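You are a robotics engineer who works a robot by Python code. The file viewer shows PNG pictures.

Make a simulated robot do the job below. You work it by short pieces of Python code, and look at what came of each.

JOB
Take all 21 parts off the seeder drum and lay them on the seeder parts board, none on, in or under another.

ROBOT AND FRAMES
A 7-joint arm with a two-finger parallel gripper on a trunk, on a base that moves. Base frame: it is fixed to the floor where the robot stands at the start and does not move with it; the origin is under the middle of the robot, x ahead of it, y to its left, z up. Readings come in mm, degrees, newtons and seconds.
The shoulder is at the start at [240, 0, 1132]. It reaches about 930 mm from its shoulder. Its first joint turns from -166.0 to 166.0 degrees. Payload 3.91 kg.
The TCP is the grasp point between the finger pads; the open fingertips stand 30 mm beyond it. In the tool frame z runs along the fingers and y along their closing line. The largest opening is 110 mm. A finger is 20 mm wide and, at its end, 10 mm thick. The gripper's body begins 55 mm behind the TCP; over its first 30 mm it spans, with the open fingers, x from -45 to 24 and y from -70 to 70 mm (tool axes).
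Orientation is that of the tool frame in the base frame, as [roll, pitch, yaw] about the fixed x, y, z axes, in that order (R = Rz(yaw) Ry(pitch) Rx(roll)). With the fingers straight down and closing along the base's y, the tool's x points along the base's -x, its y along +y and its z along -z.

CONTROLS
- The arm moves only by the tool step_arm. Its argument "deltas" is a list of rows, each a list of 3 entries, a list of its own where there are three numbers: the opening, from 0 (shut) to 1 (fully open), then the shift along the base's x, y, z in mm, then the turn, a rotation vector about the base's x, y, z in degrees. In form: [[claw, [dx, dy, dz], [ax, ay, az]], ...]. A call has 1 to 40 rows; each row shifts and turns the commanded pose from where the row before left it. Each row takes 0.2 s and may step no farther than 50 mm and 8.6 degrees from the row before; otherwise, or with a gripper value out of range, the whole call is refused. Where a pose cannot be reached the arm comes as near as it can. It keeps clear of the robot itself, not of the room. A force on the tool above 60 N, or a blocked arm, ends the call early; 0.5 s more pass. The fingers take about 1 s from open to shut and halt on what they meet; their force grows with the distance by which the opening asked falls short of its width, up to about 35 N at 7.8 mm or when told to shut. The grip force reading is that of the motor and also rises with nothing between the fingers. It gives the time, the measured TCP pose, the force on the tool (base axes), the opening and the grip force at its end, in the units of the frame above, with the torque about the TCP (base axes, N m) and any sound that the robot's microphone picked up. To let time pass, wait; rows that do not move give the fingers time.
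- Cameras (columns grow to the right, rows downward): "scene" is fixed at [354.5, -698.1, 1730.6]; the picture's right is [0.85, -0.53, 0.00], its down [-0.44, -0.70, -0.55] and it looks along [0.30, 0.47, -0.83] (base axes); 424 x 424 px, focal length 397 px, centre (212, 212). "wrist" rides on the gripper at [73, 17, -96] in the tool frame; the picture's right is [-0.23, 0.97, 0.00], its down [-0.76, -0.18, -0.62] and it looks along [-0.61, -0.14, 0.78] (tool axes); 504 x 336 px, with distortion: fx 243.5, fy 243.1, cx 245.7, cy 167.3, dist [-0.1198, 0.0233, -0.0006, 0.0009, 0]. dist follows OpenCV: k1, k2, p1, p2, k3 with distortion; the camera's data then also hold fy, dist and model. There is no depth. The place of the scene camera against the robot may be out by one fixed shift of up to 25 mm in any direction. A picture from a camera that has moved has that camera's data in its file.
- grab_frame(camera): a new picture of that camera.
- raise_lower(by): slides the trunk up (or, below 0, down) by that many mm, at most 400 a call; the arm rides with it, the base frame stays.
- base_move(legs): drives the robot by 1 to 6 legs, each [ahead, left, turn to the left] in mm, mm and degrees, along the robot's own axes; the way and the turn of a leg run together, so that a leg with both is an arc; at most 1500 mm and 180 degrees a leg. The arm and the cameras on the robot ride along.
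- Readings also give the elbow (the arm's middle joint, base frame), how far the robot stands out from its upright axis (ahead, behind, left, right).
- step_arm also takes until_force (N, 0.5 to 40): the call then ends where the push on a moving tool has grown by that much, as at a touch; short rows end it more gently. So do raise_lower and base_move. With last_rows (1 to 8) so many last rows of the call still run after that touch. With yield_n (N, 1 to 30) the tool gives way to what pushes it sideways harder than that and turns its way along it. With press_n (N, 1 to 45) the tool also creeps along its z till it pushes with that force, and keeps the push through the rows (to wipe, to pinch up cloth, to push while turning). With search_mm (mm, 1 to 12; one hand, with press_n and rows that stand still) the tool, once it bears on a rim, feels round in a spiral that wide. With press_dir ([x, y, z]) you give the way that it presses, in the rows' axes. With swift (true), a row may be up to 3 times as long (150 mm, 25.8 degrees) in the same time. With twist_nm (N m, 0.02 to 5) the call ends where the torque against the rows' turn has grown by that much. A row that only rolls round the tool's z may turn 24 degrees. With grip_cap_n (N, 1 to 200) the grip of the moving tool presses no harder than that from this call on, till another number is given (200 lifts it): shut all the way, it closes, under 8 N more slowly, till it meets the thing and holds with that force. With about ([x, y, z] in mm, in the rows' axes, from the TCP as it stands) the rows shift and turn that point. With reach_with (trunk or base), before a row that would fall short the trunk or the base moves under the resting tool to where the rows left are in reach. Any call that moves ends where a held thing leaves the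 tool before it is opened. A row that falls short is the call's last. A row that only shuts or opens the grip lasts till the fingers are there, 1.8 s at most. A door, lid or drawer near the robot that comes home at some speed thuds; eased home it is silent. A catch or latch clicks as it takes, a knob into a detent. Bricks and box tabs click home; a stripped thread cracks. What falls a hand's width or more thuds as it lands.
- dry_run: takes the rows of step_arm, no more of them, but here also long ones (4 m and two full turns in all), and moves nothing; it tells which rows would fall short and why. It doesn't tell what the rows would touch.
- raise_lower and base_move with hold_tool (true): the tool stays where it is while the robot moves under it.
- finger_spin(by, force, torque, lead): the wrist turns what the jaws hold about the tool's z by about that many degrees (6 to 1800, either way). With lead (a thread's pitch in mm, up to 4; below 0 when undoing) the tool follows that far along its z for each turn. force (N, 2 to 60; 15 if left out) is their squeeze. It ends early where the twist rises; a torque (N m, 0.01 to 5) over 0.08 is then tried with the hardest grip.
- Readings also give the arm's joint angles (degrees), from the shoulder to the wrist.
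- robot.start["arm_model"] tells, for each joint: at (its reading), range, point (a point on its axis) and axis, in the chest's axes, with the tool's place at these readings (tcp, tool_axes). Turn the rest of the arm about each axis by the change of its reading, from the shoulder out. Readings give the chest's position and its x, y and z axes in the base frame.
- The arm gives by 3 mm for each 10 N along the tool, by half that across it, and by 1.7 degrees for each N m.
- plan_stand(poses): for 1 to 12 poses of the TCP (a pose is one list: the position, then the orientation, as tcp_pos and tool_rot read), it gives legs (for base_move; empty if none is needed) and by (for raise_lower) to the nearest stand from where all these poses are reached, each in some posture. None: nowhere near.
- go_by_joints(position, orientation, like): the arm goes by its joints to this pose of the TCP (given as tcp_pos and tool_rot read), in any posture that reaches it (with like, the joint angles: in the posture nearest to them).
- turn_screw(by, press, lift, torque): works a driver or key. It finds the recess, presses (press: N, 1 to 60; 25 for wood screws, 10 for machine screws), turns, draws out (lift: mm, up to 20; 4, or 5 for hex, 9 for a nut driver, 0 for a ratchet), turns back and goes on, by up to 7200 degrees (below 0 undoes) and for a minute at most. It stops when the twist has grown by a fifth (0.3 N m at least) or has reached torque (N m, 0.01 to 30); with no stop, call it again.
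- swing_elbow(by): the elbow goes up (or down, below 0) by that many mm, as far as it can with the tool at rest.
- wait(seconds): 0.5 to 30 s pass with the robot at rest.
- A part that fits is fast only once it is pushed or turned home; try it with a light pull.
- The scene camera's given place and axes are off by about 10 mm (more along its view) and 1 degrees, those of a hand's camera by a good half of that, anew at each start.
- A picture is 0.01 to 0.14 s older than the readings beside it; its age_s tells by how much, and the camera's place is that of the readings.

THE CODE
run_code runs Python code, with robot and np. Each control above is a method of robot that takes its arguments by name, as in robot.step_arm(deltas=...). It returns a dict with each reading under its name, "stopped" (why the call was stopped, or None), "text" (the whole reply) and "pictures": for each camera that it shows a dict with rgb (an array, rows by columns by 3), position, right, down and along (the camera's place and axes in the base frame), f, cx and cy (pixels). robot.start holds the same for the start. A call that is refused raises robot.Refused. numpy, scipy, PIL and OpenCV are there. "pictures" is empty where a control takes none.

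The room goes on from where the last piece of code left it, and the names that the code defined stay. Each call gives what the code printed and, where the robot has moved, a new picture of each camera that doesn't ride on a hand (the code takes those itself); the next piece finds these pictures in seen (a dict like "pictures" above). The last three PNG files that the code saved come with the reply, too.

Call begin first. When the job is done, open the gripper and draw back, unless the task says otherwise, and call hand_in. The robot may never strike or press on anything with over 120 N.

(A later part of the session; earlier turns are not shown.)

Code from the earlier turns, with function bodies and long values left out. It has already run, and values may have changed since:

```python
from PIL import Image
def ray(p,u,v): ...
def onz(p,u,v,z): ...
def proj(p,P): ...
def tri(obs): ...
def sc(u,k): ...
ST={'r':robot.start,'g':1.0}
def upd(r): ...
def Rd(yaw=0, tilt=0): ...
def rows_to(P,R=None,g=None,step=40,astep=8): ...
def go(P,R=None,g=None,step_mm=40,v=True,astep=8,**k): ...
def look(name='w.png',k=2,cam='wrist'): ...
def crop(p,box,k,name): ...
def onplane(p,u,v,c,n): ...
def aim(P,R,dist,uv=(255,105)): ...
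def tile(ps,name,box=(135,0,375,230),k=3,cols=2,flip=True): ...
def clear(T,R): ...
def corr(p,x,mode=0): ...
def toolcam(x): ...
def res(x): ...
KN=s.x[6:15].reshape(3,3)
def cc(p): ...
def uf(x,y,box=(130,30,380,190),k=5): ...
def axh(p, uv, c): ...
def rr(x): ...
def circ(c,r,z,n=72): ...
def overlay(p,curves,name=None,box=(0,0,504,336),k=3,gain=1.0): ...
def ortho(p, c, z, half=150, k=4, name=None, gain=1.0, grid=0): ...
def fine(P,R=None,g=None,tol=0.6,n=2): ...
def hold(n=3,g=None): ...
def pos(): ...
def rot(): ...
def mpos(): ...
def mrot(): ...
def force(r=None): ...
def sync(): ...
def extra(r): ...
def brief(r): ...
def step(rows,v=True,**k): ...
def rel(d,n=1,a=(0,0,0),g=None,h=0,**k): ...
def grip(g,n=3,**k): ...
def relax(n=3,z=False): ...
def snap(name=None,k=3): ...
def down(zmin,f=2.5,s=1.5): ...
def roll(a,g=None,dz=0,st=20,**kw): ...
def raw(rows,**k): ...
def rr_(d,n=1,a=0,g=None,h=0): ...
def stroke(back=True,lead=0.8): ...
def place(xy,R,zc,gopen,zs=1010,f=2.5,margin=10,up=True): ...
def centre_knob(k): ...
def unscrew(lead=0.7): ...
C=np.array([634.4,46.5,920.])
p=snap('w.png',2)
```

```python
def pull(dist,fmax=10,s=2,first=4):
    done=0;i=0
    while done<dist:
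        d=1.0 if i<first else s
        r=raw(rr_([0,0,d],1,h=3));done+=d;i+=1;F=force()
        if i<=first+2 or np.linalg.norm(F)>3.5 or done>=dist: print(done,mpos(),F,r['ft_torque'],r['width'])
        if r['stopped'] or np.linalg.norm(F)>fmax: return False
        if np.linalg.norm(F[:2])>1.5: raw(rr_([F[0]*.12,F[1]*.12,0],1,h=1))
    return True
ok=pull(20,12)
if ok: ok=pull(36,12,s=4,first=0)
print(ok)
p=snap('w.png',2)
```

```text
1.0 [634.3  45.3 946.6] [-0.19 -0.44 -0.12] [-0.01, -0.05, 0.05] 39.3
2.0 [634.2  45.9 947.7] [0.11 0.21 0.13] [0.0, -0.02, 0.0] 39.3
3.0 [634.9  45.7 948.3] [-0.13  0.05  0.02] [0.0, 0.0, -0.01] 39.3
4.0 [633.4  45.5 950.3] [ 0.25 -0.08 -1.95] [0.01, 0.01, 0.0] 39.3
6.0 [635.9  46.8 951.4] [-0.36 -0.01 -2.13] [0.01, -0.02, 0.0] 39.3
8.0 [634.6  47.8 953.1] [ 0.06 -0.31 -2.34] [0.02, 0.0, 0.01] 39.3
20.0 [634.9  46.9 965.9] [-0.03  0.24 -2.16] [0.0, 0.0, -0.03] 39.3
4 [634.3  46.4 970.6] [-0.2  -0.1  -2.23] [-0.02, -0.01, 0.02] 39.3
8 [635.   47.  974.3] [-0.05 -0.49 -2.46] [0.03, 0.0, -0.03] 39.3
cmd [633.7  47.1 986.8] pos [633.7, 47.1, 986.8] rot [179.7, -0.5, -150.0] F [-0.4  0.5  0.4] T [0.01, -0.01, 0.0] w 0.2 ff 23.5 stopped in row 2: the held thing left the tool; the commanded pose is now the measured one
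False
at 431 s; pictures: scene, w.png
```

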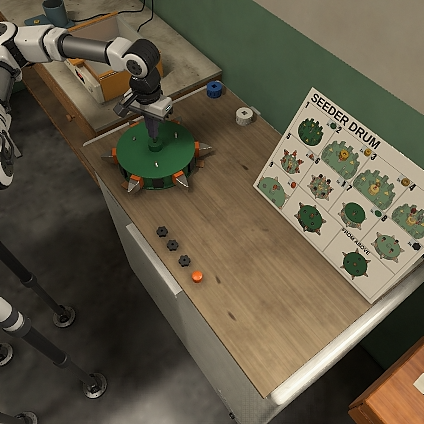

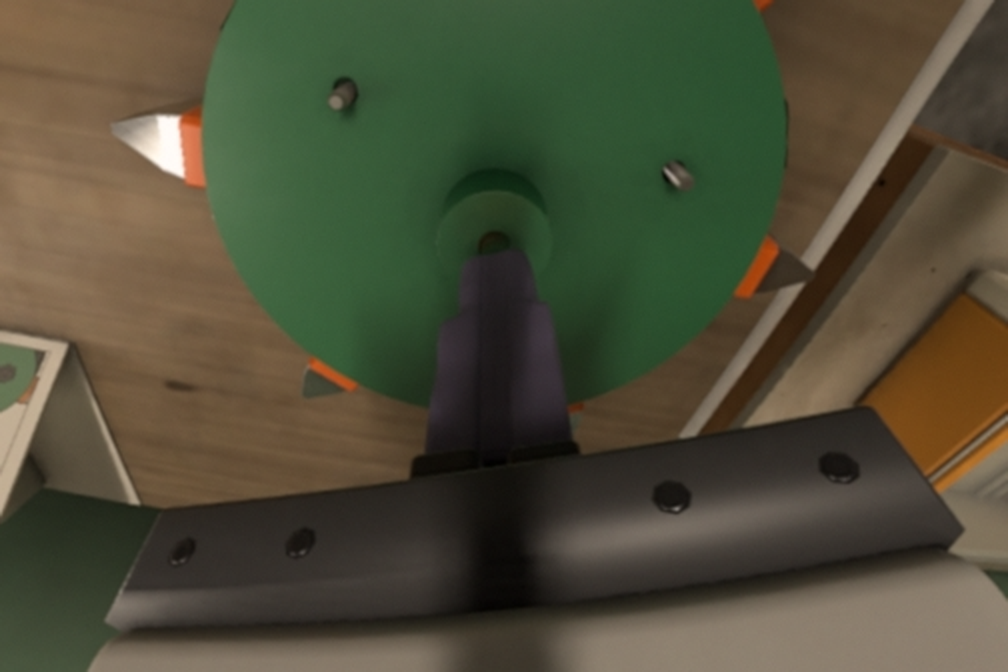

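```python
grip(56/110,4)
go([C[0],C[1],975],Rd(30,0),step_mm=20,v=False)
p=snap()
overlay(cc(p),[circ(C,19,936),circ(C,19,913.5),circ(C,108,913.5)],'b.png',k=2,gain=1.3)
r=down(940)
rel([0,0,1.5],h=2)
grip(0,3,v=False);grip(0,4);relax()
PP=[snap()]
r=raw(rr_([0,0,8],4,h=3));brief(r);PP.append(snap())
robot.wait(seconds=4);PP.append(snap());brief(ST['r'])
robot.wait(seconds=4);PP.append(snap());brief(ST['r'])
tile(PP,'a.png',box=(130,40,380,240),k=3,flip=False)
```

```text
cmd [633.9  46.9 987. ] pos [634.5, 46.4, 987.6] rot [179.7, -0.5, -150.0] F [-0.1 -0.  -0. ] T [0.0, 0.0, -0.01] w 55.5 ff 0.2
cmd [633.8  46.4 943.4] pos [633.8, 46.4, 943.4] rot [-179.9, -0.1, -149.9] F [ 0.4 -0.5  0.6] T [0.01, 0.0, 0.0] w 55.5 ff 0.0 stopped in row 23: the force on the tool changed by as much as was asked; the commanded pose now lies on the row's line, as far along as the tool got
cmd [634.4  46.6 945.2] pos [636.4, 47.2, 946.0] rot [-179.8, -0.1, -149.9] F [-0.2  0.  -0.2] T [0.02, -0.01, 0.01] w 55.5 ff 0.0
cmd [634.9  46.4 945.3] pos [635.2, 45.8, 945.0] rot [-180.0, 0.1, -150.1] F [0.1 0.3 0.4] T [0.12, -0.17, -0.08] w 39.5 ff 35.0
cmd [634.9  46.4 953.3] pos [634.8, 46.4, 952.7] rot [-180.0, 0.2, -149.9] F [-0.1 -0.2 -2.1] T [-0.03, -0.04, -0.01] w 39.5 ff 34.8
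cmd [634.9  46.4 953.3] pos [634.8, 46.4, 952.6] rot [-180.0, 0.2, -149.9] F [ 0.1 -0.  -2.5] T [-0.02, 0.01, 0.0] w 39.5 ff 34.9
cmd [634.9  46.4 953.3] pos [634.8, 46.4, 952.6] rot [-180.0, 0.2, -149.9] F [-0.3 -0.4 -2.5] T [0.01, 0.03, 0.02] w 39.5 ff 35.3
at 453 s; pictures: scene, b.png, a.png
```

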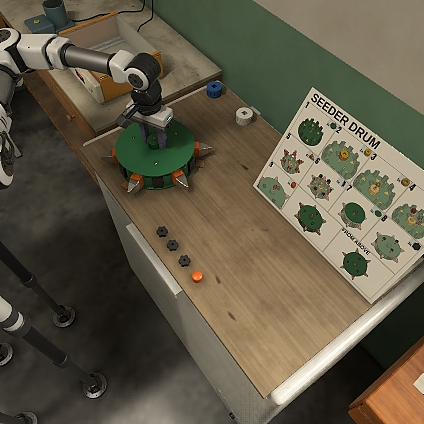

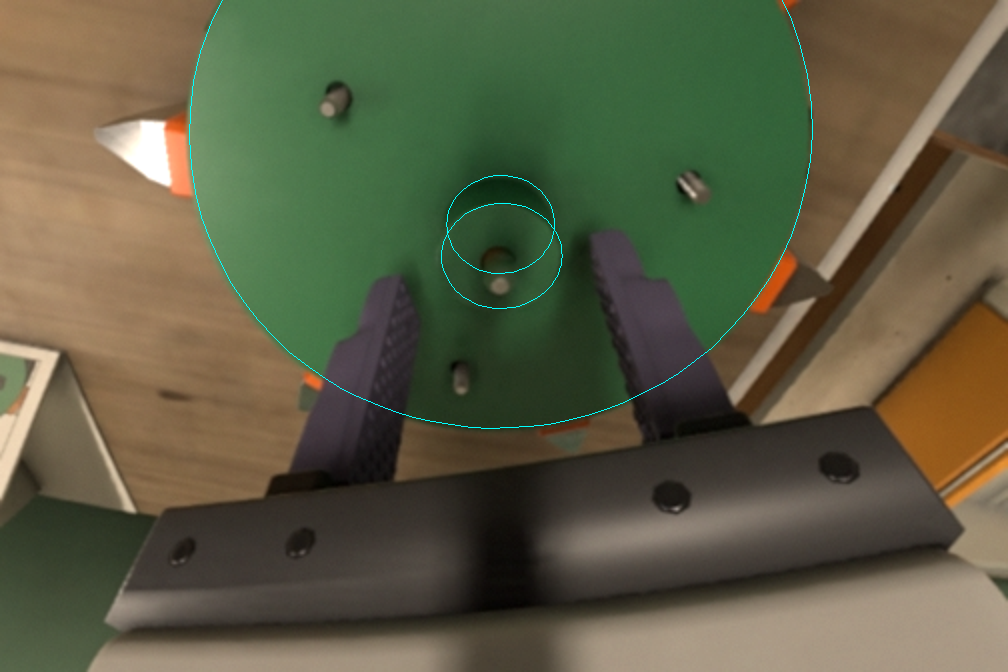

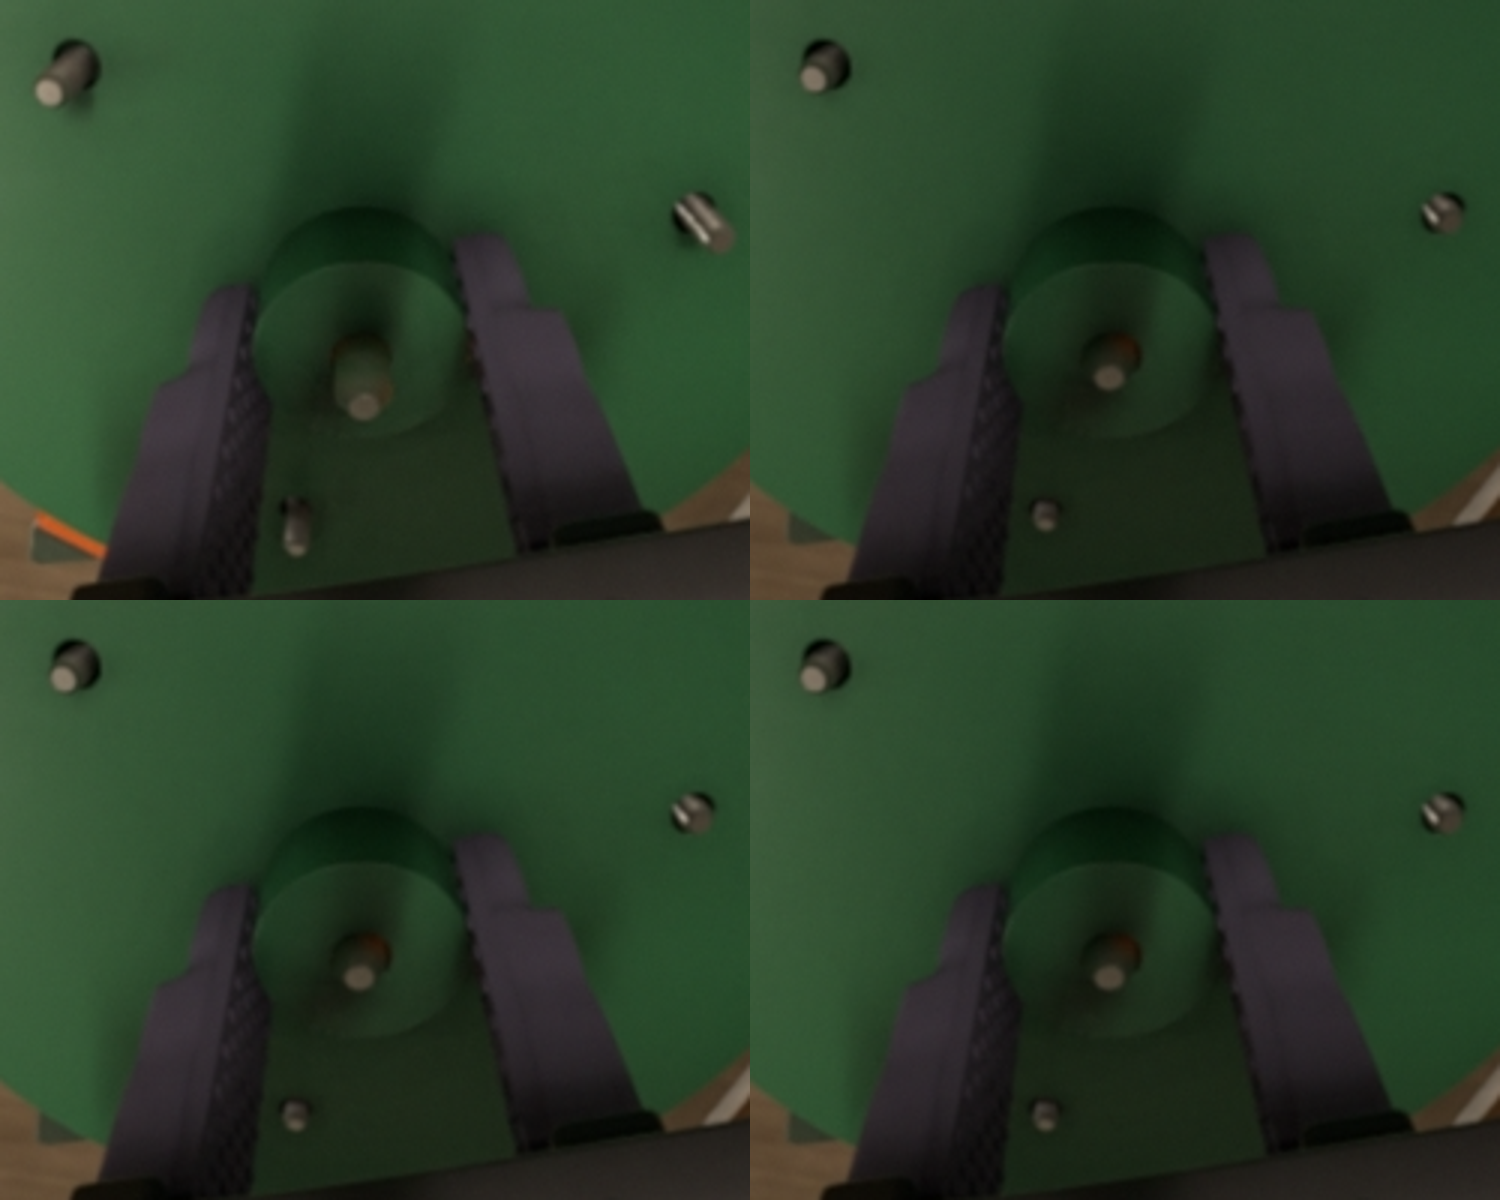

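```python
PP=[]
for i in range(6):
    r=raw(rr_([0,0,8],4,h=2));brief(r);PP.append(snap())
    if r['stopped'] or np.linalg.norm(force())>6:break
tile(PP,'a.png',box=(130,40,380,240),k=2,cols=3,flip=False)
```

```text
cmd [634.9  46.4 961.3] pos [635.5, 46.2, 962.1] rot [179.9, 0.2, -149.9] F [ 0.1  0.5 -2.5] T [-0.02, -0.01, -0.04] w 39.5 ff 35.2
cmd [634.9  46.4 969.3] pos [636.1, 46.5, 969.2] rot [-180.0, 0.2, -149.9] F [-0.1 -0.1 -2.4] T [0.01, -0.01, -0.01] w 39.5 ff 35.1
cmd [634.9  46.4 977.3] pos [636.1, 45.9, 976.4] rot [-180.0, 0.2, -149.9] F [ 0.2  0.  -1.8] T [-0.04, -0.01, 0.01] w 39.5 ff 34.7
cmd [634.9  46.4 985.3] pos [635.9, 46.3, 984.3] rot [-180.0, 0.2, -149.9] F [-0.1  0.5 -2.2] T [-0.02, -0.01, 0.0] w 39.5 ff 35.3
cmd [634.9  46.4 993.3] pos [636.5, 45.3, 994.3] rot [179.9, 0.2, -149.9] F [-0.4  0.3 -2.1] T [0.02, 0.01, 0.01] w 39.5 ff 34.9
cmd [ 634.9   46.4 1001.3] pos [634.7, 46.5, 1001.3] rot [-180.0, 0.2, -149.9] F [-0.  -0.1 -2.8] T [0.03, -0.02, 0.02] w 39.5 ff 35.1
at 464 s; pictures: scene, a.png
```

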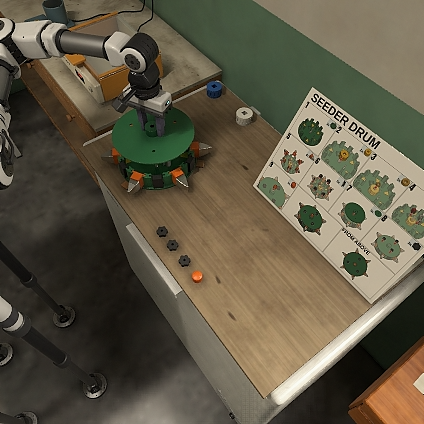

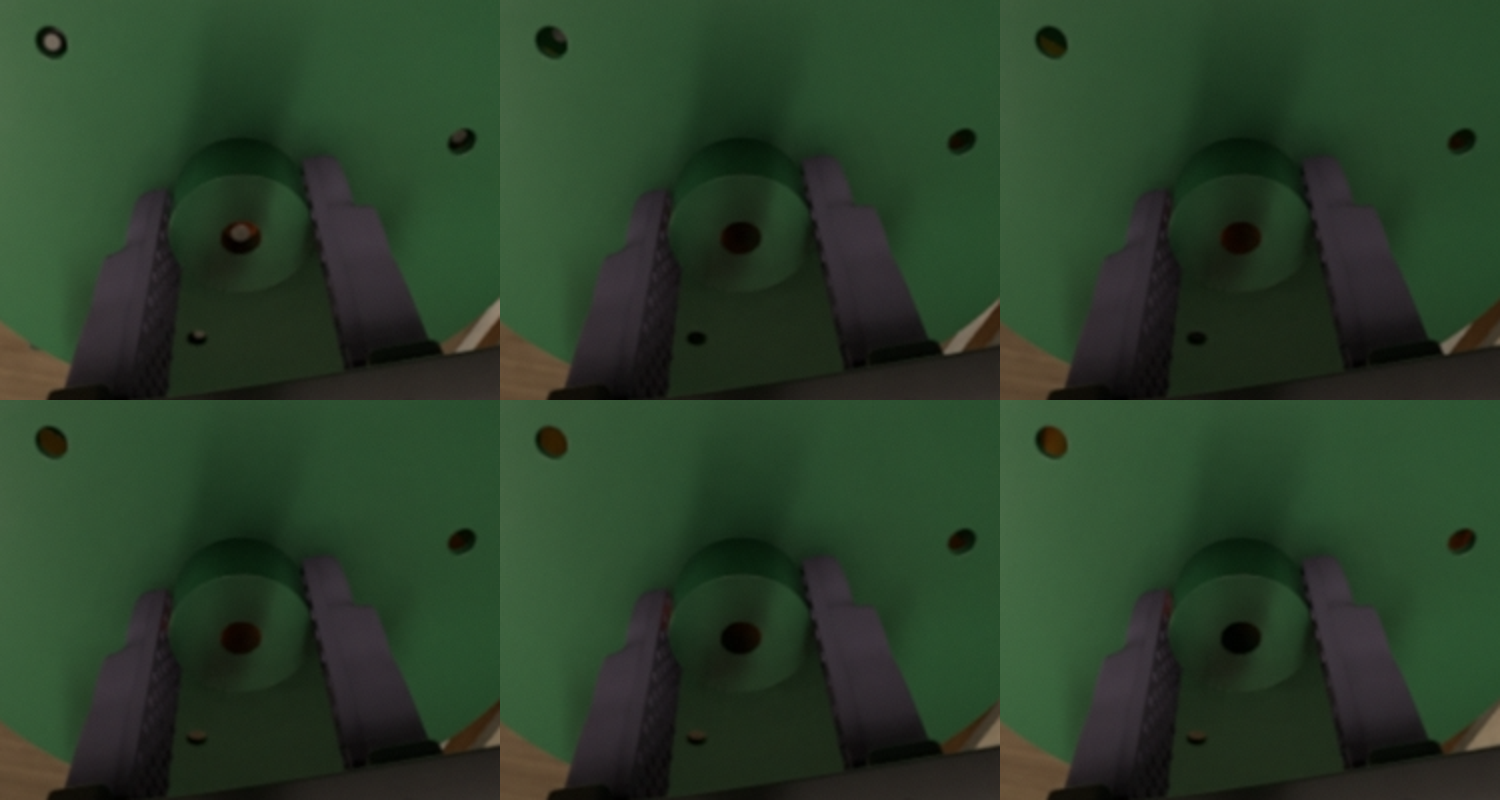

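```python
rel([0,0,12],n=2,v=False)
r=go([655,-260,1013],Rd(10,0),step_mm=15)
if not r['stopped']: r=go([668,-478,950],Rd(0,0),step_mm=15)
p=snap('w.png',2)
```

```text
cmd [ 655.5 -260.4 1012.9] pos [657.2, -261.8, 1012.8] rot [179.9, 0.0, -170.2] F [-0.7  0.5 -2.3] T [-0.03, 0.01, -0.01] w 39.5 ff 35.2
cmd [ 668.3 -478.1  950.3] pos [669.3, -478.5, 951.1] rot [179.9, 0.1, -179.9] F [-0.3 -0.7 -1.9] T [-0.04, 0.0, 0.0] w 39.5 ff 34.6
at 474 s; pictures: scene, w.png
```

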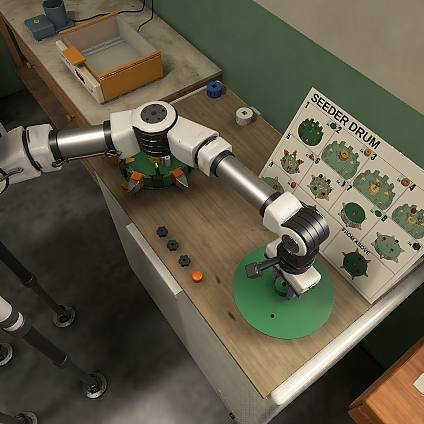

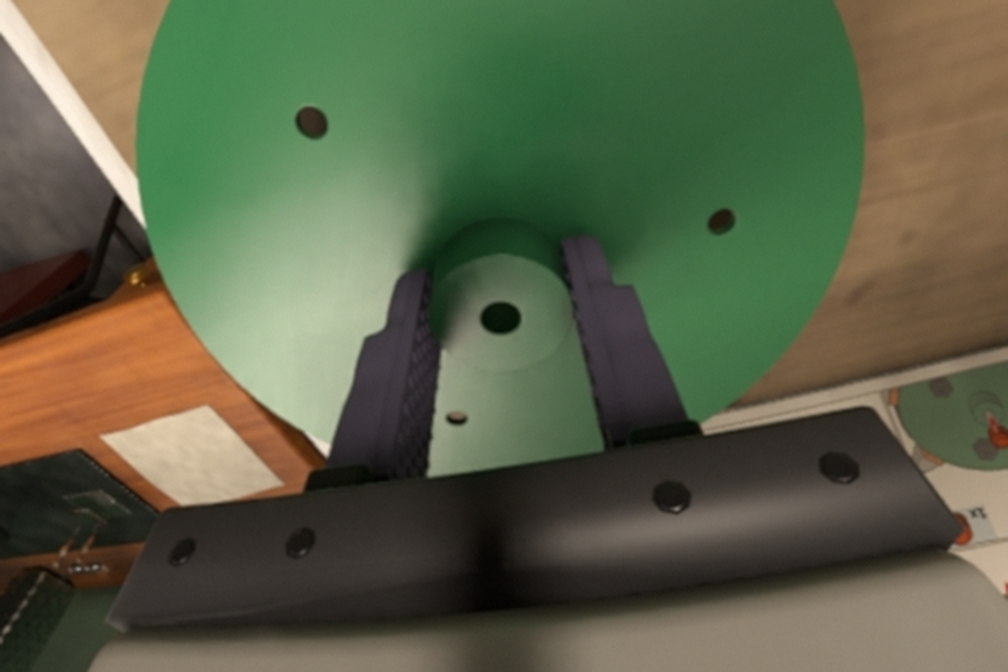

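```python
go([668,-478,922],step_mm=10)
r=down(888,f=4)
r=step(hold(4))
p=snap('w.png',2)
```

```text
cmd [ 668. -478.  922.] pos [669.0, -478.1, 923.2] rot [179.9, 0.1, -179.9] F [ 0.   0.5 -2.5] T [-0.01, 0.01, -0.02] w 39.5 ff 35.4
cmd [ 668.5 -477.6  898.8] pos [668.5, -477.6, 898.8] rot [179.9, 0.1, -179.9] F [-0.7  1.1 -0.9] T [-0.07, 0.0, -0.01] w 39.5 ff 34.7 stopped in row 20: the force on the tool changed by as much as was asked; the commanded pose now lies on the row's line, as far along as the tool got
cmd [ 668.5 -477.6  898.8] pos [668.5, -477.7, 898.8] rot [179.9, 0.1, -179.9] F [-0.  -0.1 -2.2] T [-0.03, -0.01, 0.02] w 39.5 ff 34.7
at 481 s; pictures: scene, w.png
```

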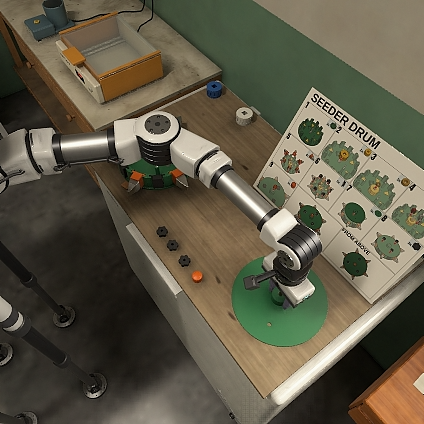

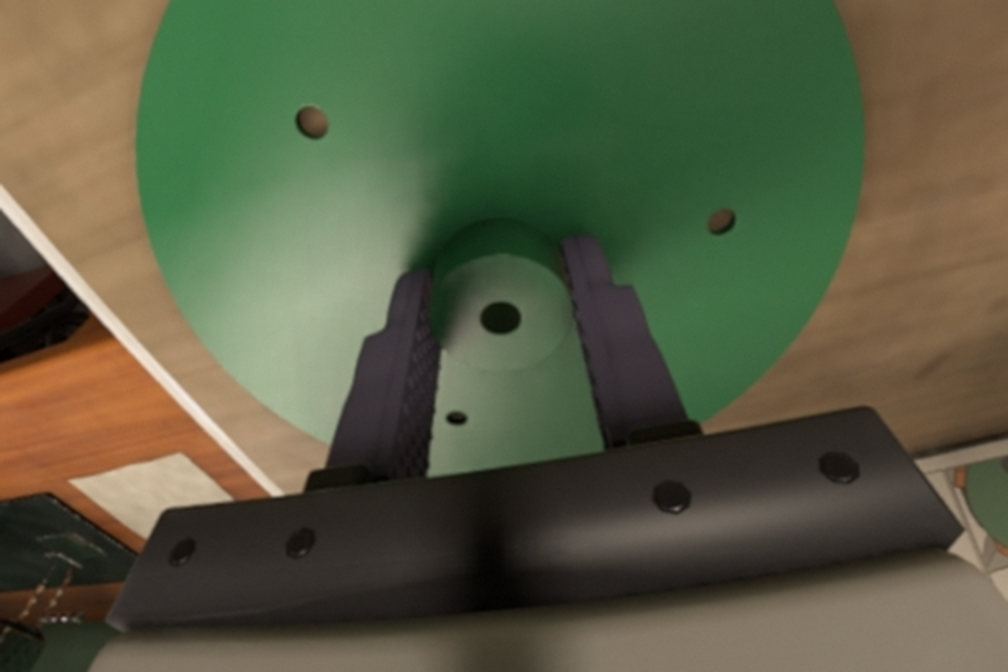

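```python
def settle(fz=0.8,n=5):
    for i in range(n):
        if force()[2]>fz: break
        r=raw(rr_([0,0,-0.8],1,h=3));print('  settle',mpos(),force())
settle()
grip(58/110,3,v=False);grip(58/110,2)
rel([0,0,45],n=5,v=False);go([668,-478,1040],v=False,g=1)
p=snap('w.png',2)
R=Rd(0,-15);T=aim([634.4,46.5,890],R,300,(255,120));go([620,-200,1070],R,v=False);go(T,R)
D0=snap('a.png',3)
```

```text
settle [ 668.  -477.1  898. ] [-0.09 -0.08 -0.75]
  settle [ 667.9 -477.2  898. ] [ 0.18 -0.12  2.46]
cmd [ 668.3 -477.4  897.6] pos [668.0, -477.1, 898.1] rot [179.9, 0.2, -179.9] F [ 0.4  0.  -0.4] T [0.01, 0.0, -0.01] w 58.3 ff 0.1
cmd [ 615.6   49.4 1069.9] pos [614.6, 48.9, 1069.2] rot [-179.7, -14.9, -180.0] F [ 0.9 -0.4 -0.3] T [0.02, 0.0, 0.01] w 110.0 ff 0.1
at 492 s; pictures: scene, w.png, a.png
```

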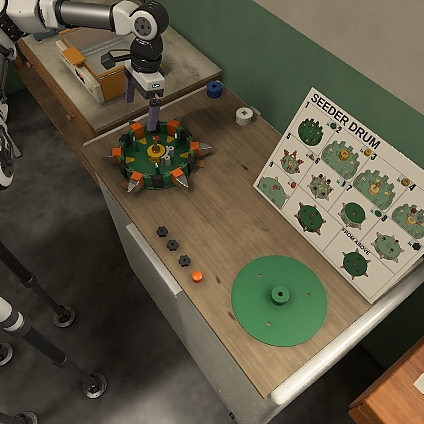

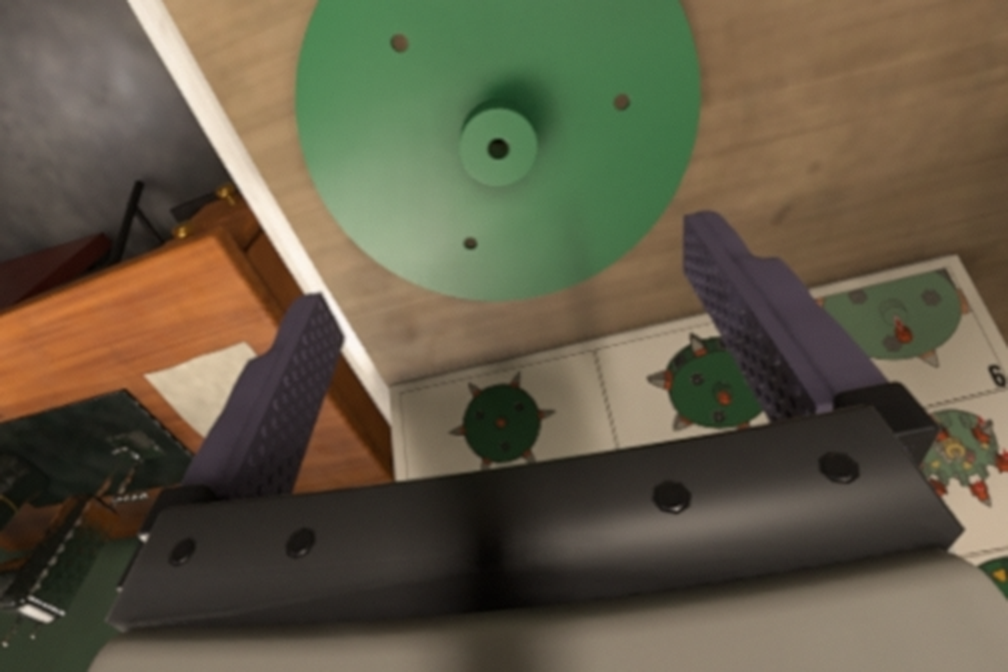

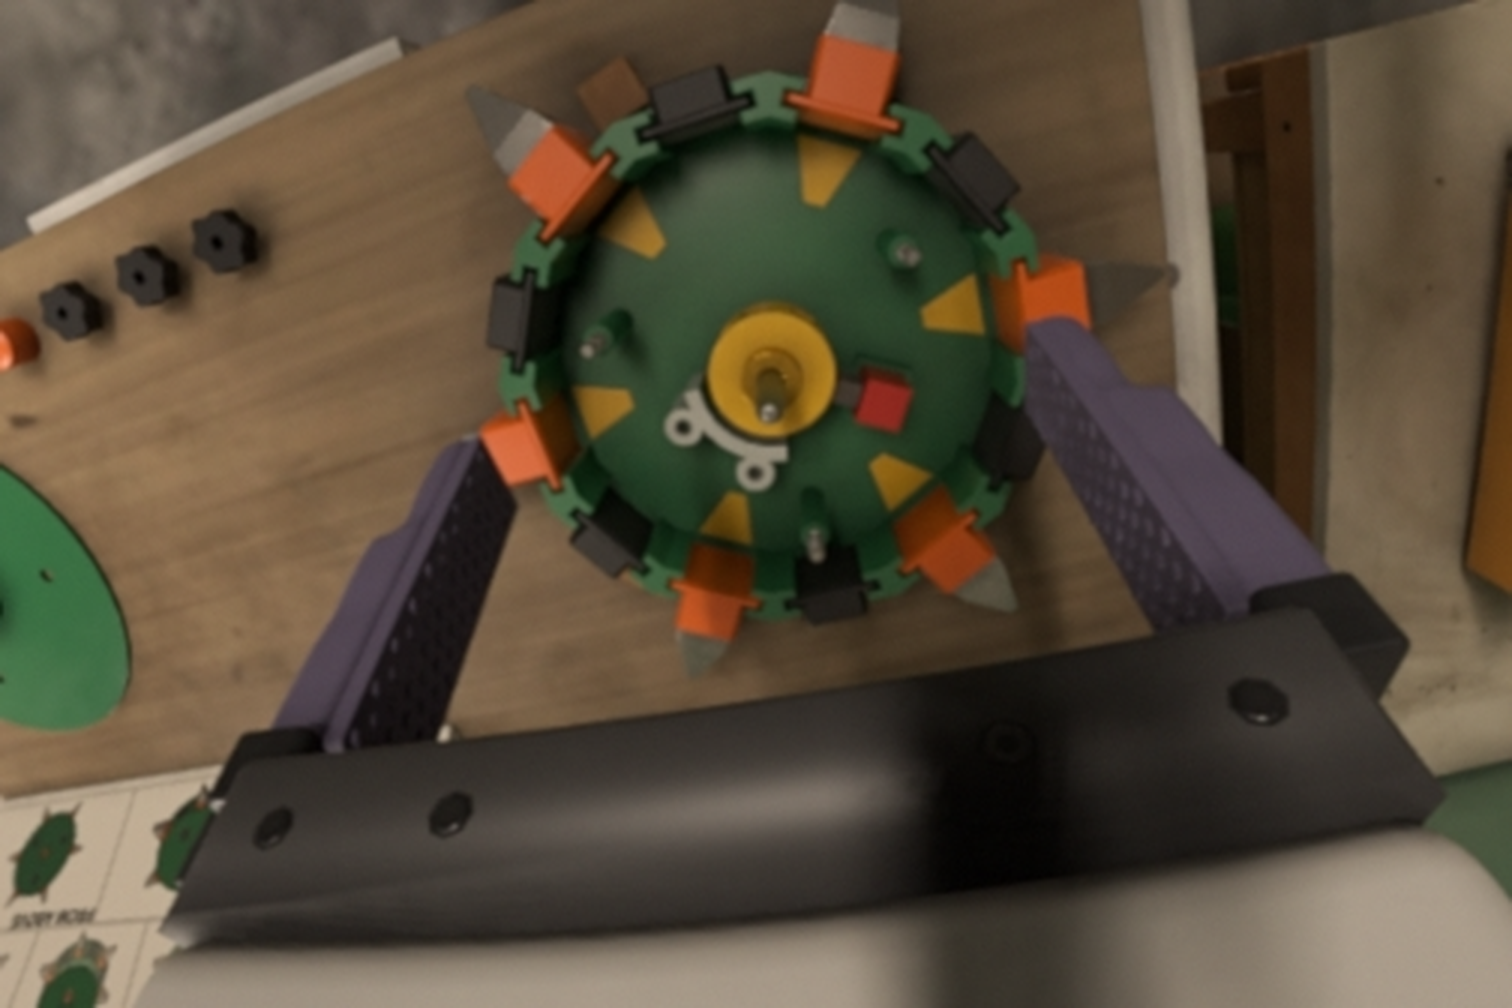

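```python
DV=[]
for yaw,tilt,dist in [(0,-20,240),(90,-20,240),(180,-20,240),(250,-10,240),(130,10,250),(50,15,260)]:
    R=Rd(yaw,tilt);T=aim([634.4,46.5,895],R,dist,(255,115))
    tipz=min((T+R.apply(q))[2] for q in [(10,65,30),(-10,-65,30),(10,-65,30),(-10,65,30)])
    d=robot.dry_run(deltas=rows_to(T,R))['text']
    print(yaw,T.round(),round(tipz),d[:100])
    if 'every row' not in d or tipz<965: continue
    r=go(T,R,v=False)
    if r['stopped']:break
    DV.append(snap())
tile(DV,'a.png',box=(130,0,380,230),k=2,cols=3,flip=False)
out=Image.new('RGB',(1500,1500))
for i in range(4): out.paste(ortho(cc(DV[i]),C,907,half=125,k=3,gain=1.6,grid=20),((i%2)*750,(i//2)*750))
out.save('b.png')
```

```text
0 [ 644.   45. 1017.] 986 every row is in reach
90 [ 636.   56. 1017.] 986 every row is in reach
180 [ 625.   48. 1017.] 986 every row is in reach
250 [ 637.   58. 1017.] 986 every row is in reach
130 [ 673.    2. 1014.] 982 every row is in reach
50 [ 586.  -12. 1016.] 984 every row is in reach
at 510 s; pictures: scene, a.png, b.png
```

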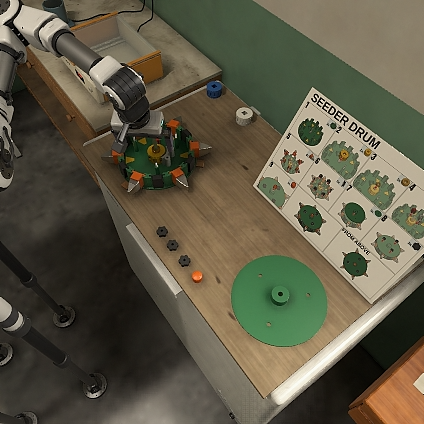

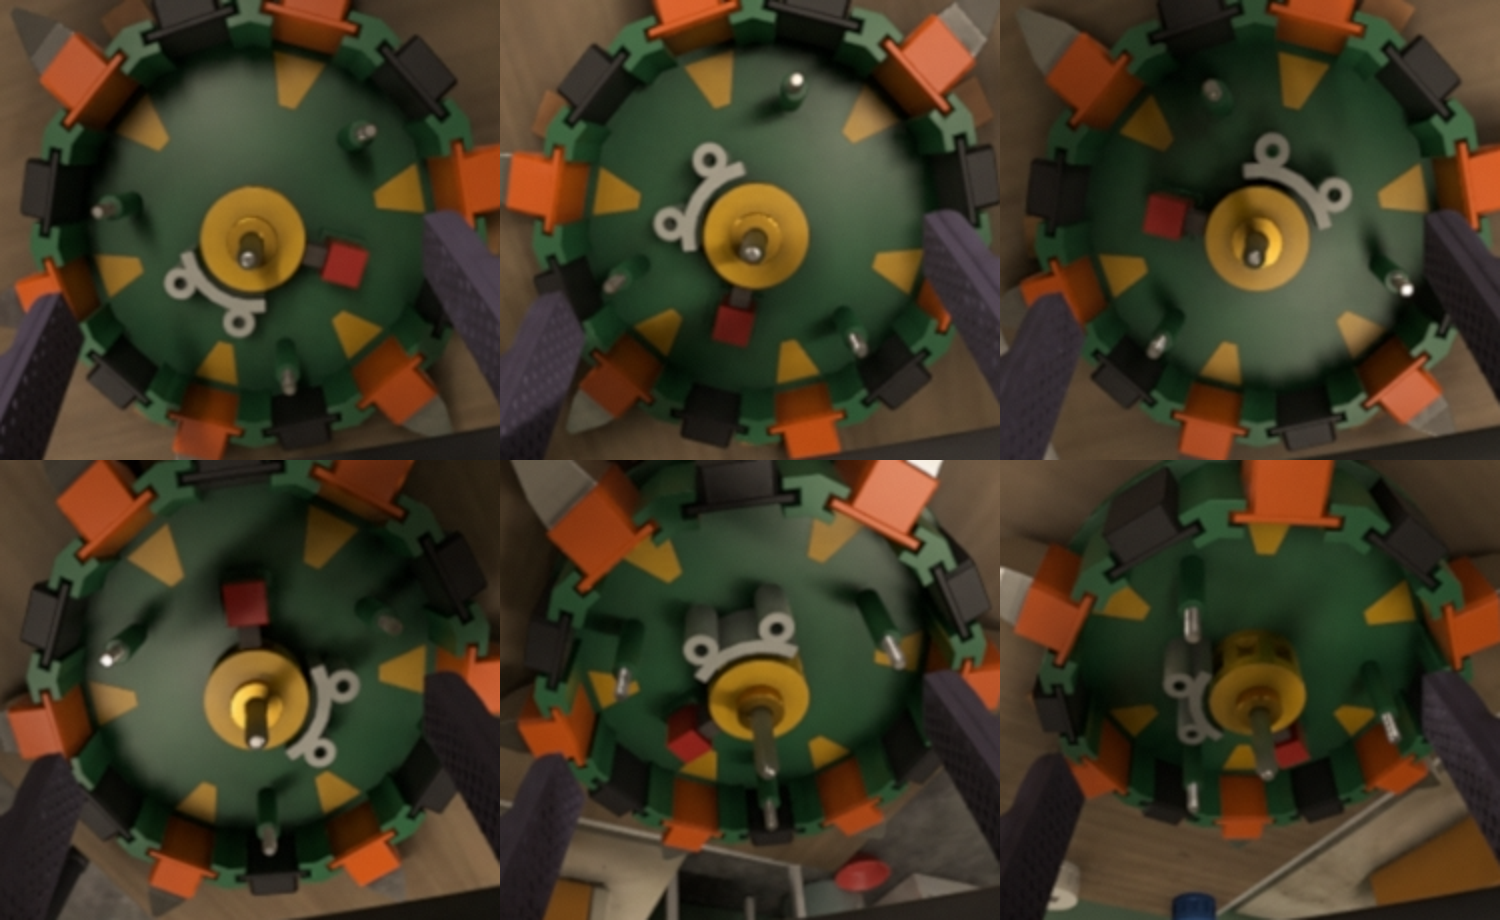

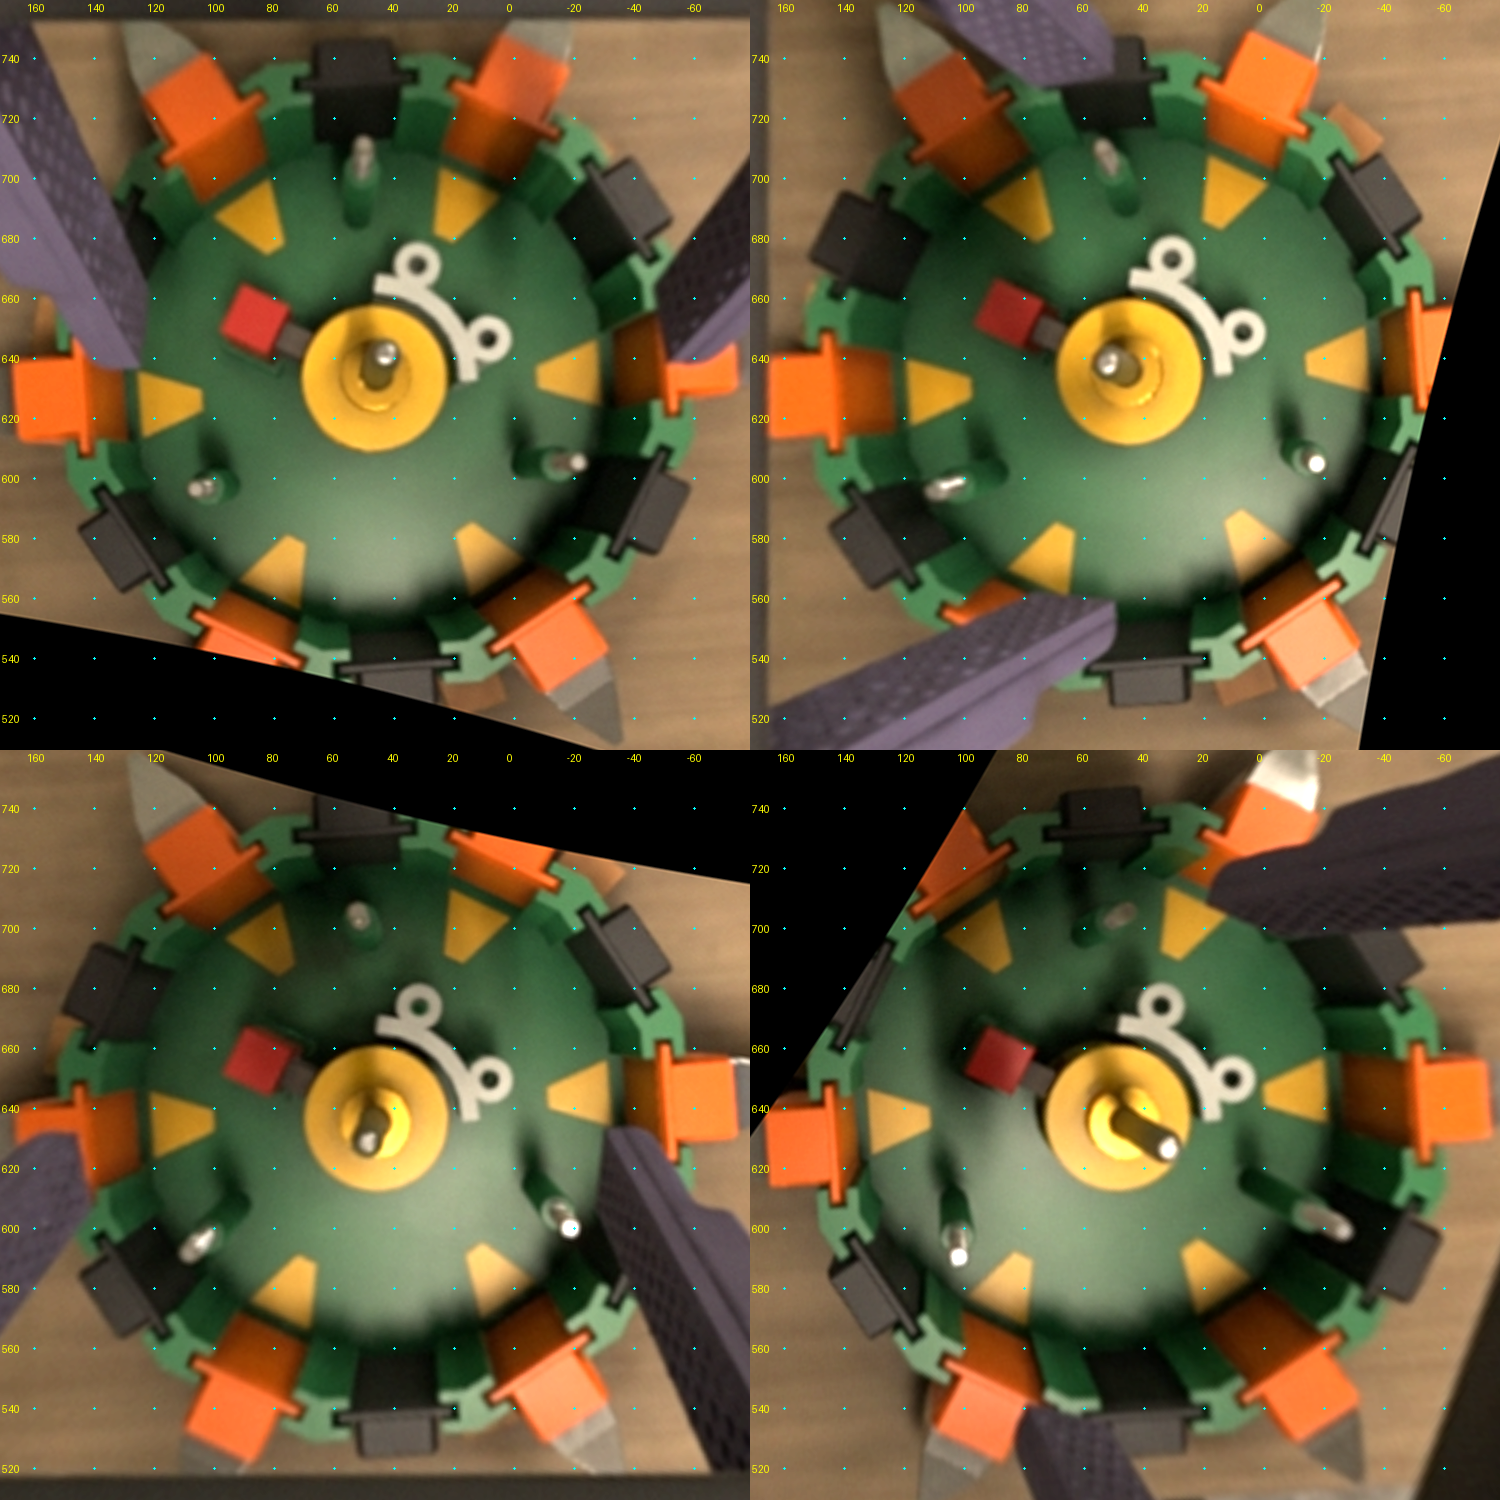

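```python
DC=np.array([634.9,46.2]);TH0=3.9
def pol(r,th,t=0,z=907):
    a=np.radians(th);return np.array([DC[0]+r*np.cos(a)-t*np.sin(a),DC[1]+r*np.sin(a)+t*np.cos(a),z])
def rect(th,r0,r1,w,z): return np.array([pol(r0,th,-w/2,z),pol(r1,th,-w/2,z),pol(r1,th,w/2,z),pol(r0,th,w/2,z),pol(r0,th,-w/2,z)])
def yaw_for(line):
    y=(line-90)%180
    return y
th=TH0+300;R=Rd(yaw_for(th),0);P=pol(103.8,th)
go([P[0],P[1],1010],R,g=28/110,v=False)
go([P[0],P[1],947],R,step_mm=20)
p=snap()
overlay(cc(p),[rect(th,96.3,99.3,39,907),rect(th,99.3,111.4,26,907)],'a.png',box=(150,30,350,200),k=5,gain=1.8)
```

```text
cmd [692.9 -40.3 946.6] pos [693.1, -41.3, 945.5] rot [179.9, -0.1, -146.2] F [ 0.  -0.5 -0.4] T [0.01, 0.03, 0.02] w 27.8 ff 0.1
at 514 s; pictures: scene, a.png
```

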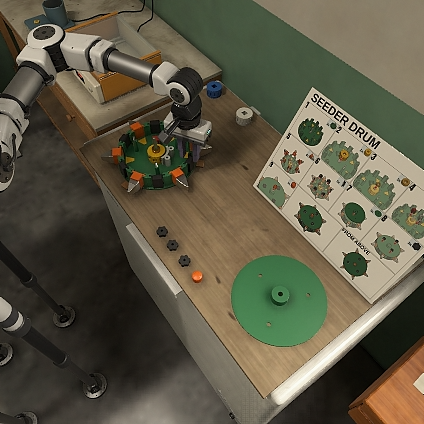

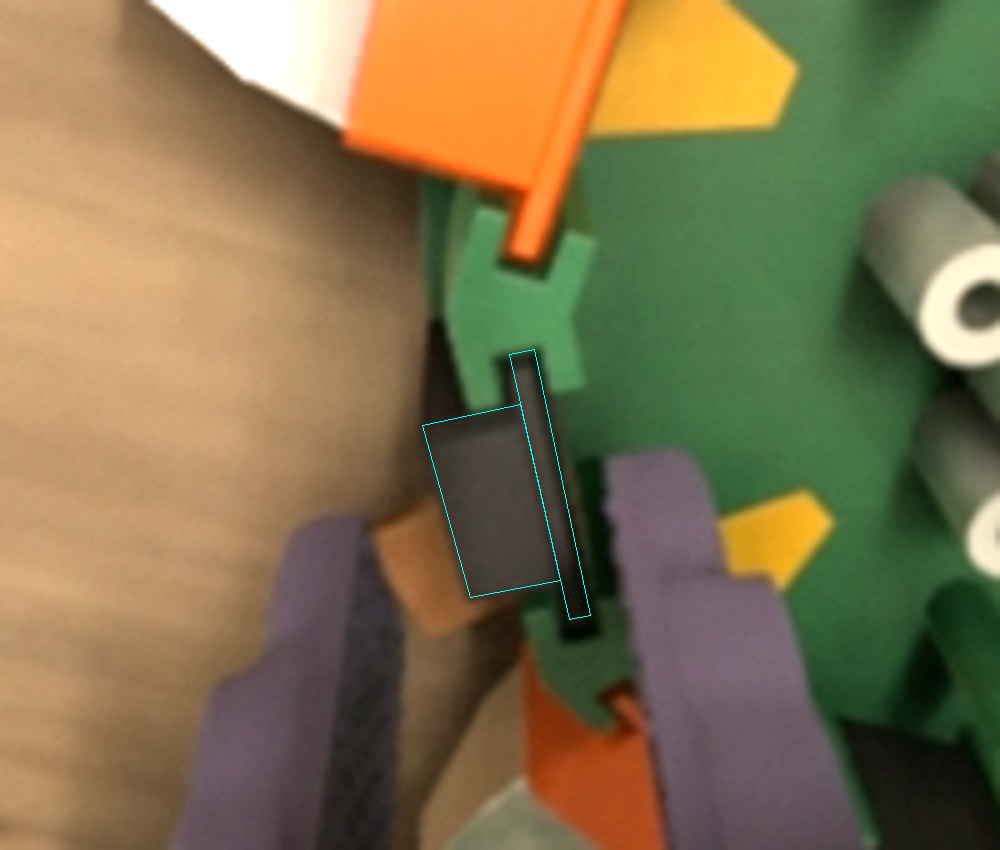

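```python
r=go([P[0],P[1],917],R,step_mm=3,until_force=4)
if not r['stopped']:
    grip(0,3,v=False);grip(0,4);relax()
    p0=snap()
    ok=pull(14,14);print(ok)
    p=snap()
    tile([p0,p],'a.png',box=(150,30,350,230),k=3,flip=False)
```

```text
cmd [693.  -40.2 916.6] pos [693.5, -40.9, 915.4] rot [-180.0, -0.1, -146.1] F [ 0.4 -0.9  0.6] T [0.0, 0.03, 0.01] w 27.8 ff 0.1
cmd [693.1 -40.3 916. ] pos [693.2, -40.4, 915.3] rot [179.9, -0.1, -146.1] F [-1.5  2.  -0.1] T [0.02, 0.02, 0.04] w 15.2 ff 35.4
cmd [692.8 -40.2 916.1] pos [692.5, -40.8, 916.2] rot [-180.0, -0.1, -146.1] F [-0.4  0.4  0.1] T [0.04, 0.02, 0.0] w 15.2 ff 35.3
1.0 [692.5 -40.8 916.2] [-0.39  0.02 -0.12] [0.01, -0.01, 0.01] 15.2
2.0 [693.6 -40.2 919.1] [ 0.1   0.16 -0.39] [0.01, 0.02, 0.0] 15.2
3.0 [692.2 -40.  919.7] [-0.08  0.43 -0.19] [0.0, 0.01, -0.02] 15.2
4.0 [692.5 -40.8 920.5] [ 0.19  0.31 -0.11] [-0.01, 0.02, 0.01] 15.2
6.0 [693.5 -41.  922.6] [ 0.23  0.04 -0.17] [0.0, 0.0, 0.02] 15.2
8.0 [693.4 -40.1 925.2] [ 0.1   0.05 -0.02] [-0.03, -0.02, 0.01] 15.2
14.0 [693.  -39.5 931.4] [-0.05 -0.05 -0.28] [0.0, 0.02, 0.03] 15.2
True
at 528 s; pictures: scene, a.png
```

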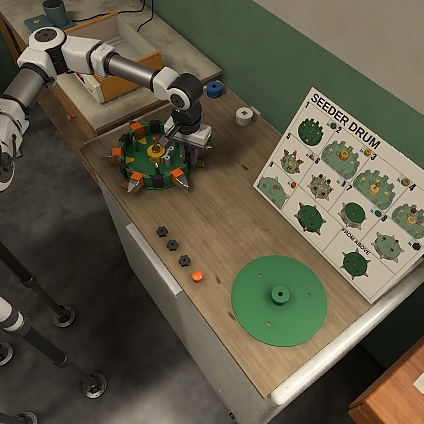

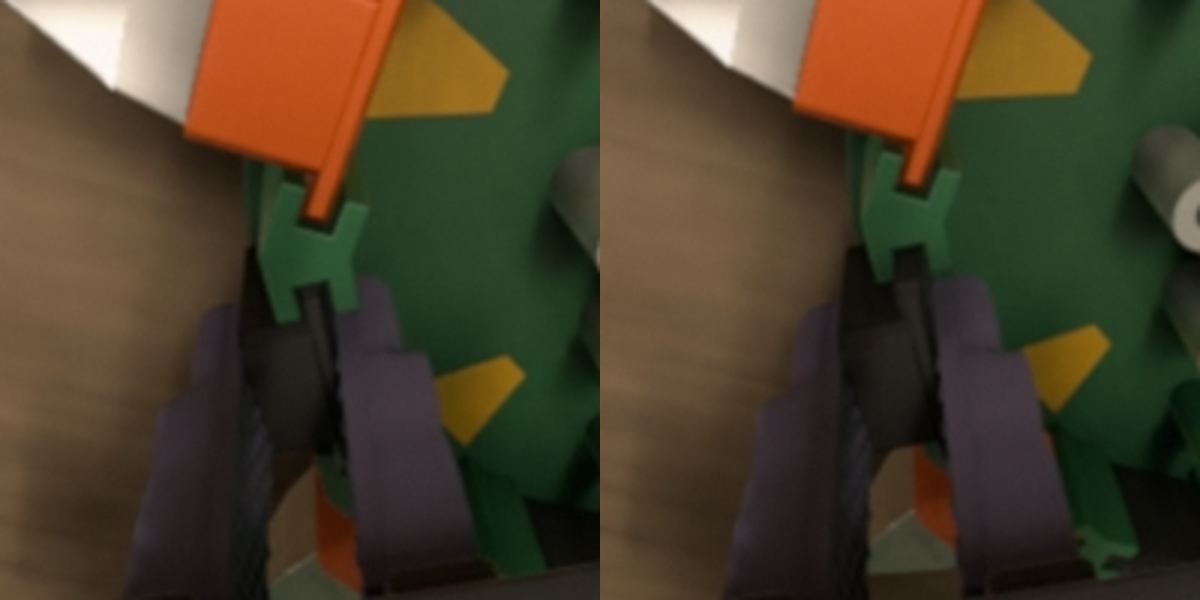

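```python
r=rel([0,0,40],n=10,until_force=5)
if not r['stopped']:
    go([pos()[0],pos()[1],1010],v=False)
    go([835,-80,1010],Rd(90,0),v=False)
    go([835,-80,935],Rd(90,0),step_mm=20)
    p=snap()
    overlay(cc(p),[],'a.png',box=(150,30,350,230),k=5,gain=1.8)
    s=look(None,cam='scene');crop(s,(190,120,290,200),10,'b.png')
```

```text
cmd [692.9 -40.3 970.2] pos [693.4, -40.4, 970.5] rot [-179.9, -0.1, -146.2] F [-1.3 -1.  -0.4] T [-0.03, 0.03, -0.02] w 15.2 ff 34.7
cmd [835.  -80.1 935.2] pos [834.8, -80.3, 935.8] rot [-179.8, -0.2, -90.0] F [ 0.1  0.  -1.1] T [0.02, -0.02, 0.0] w 15.2 ff 35.4
at 535 s; pictures: scene, a.png, b.png
```

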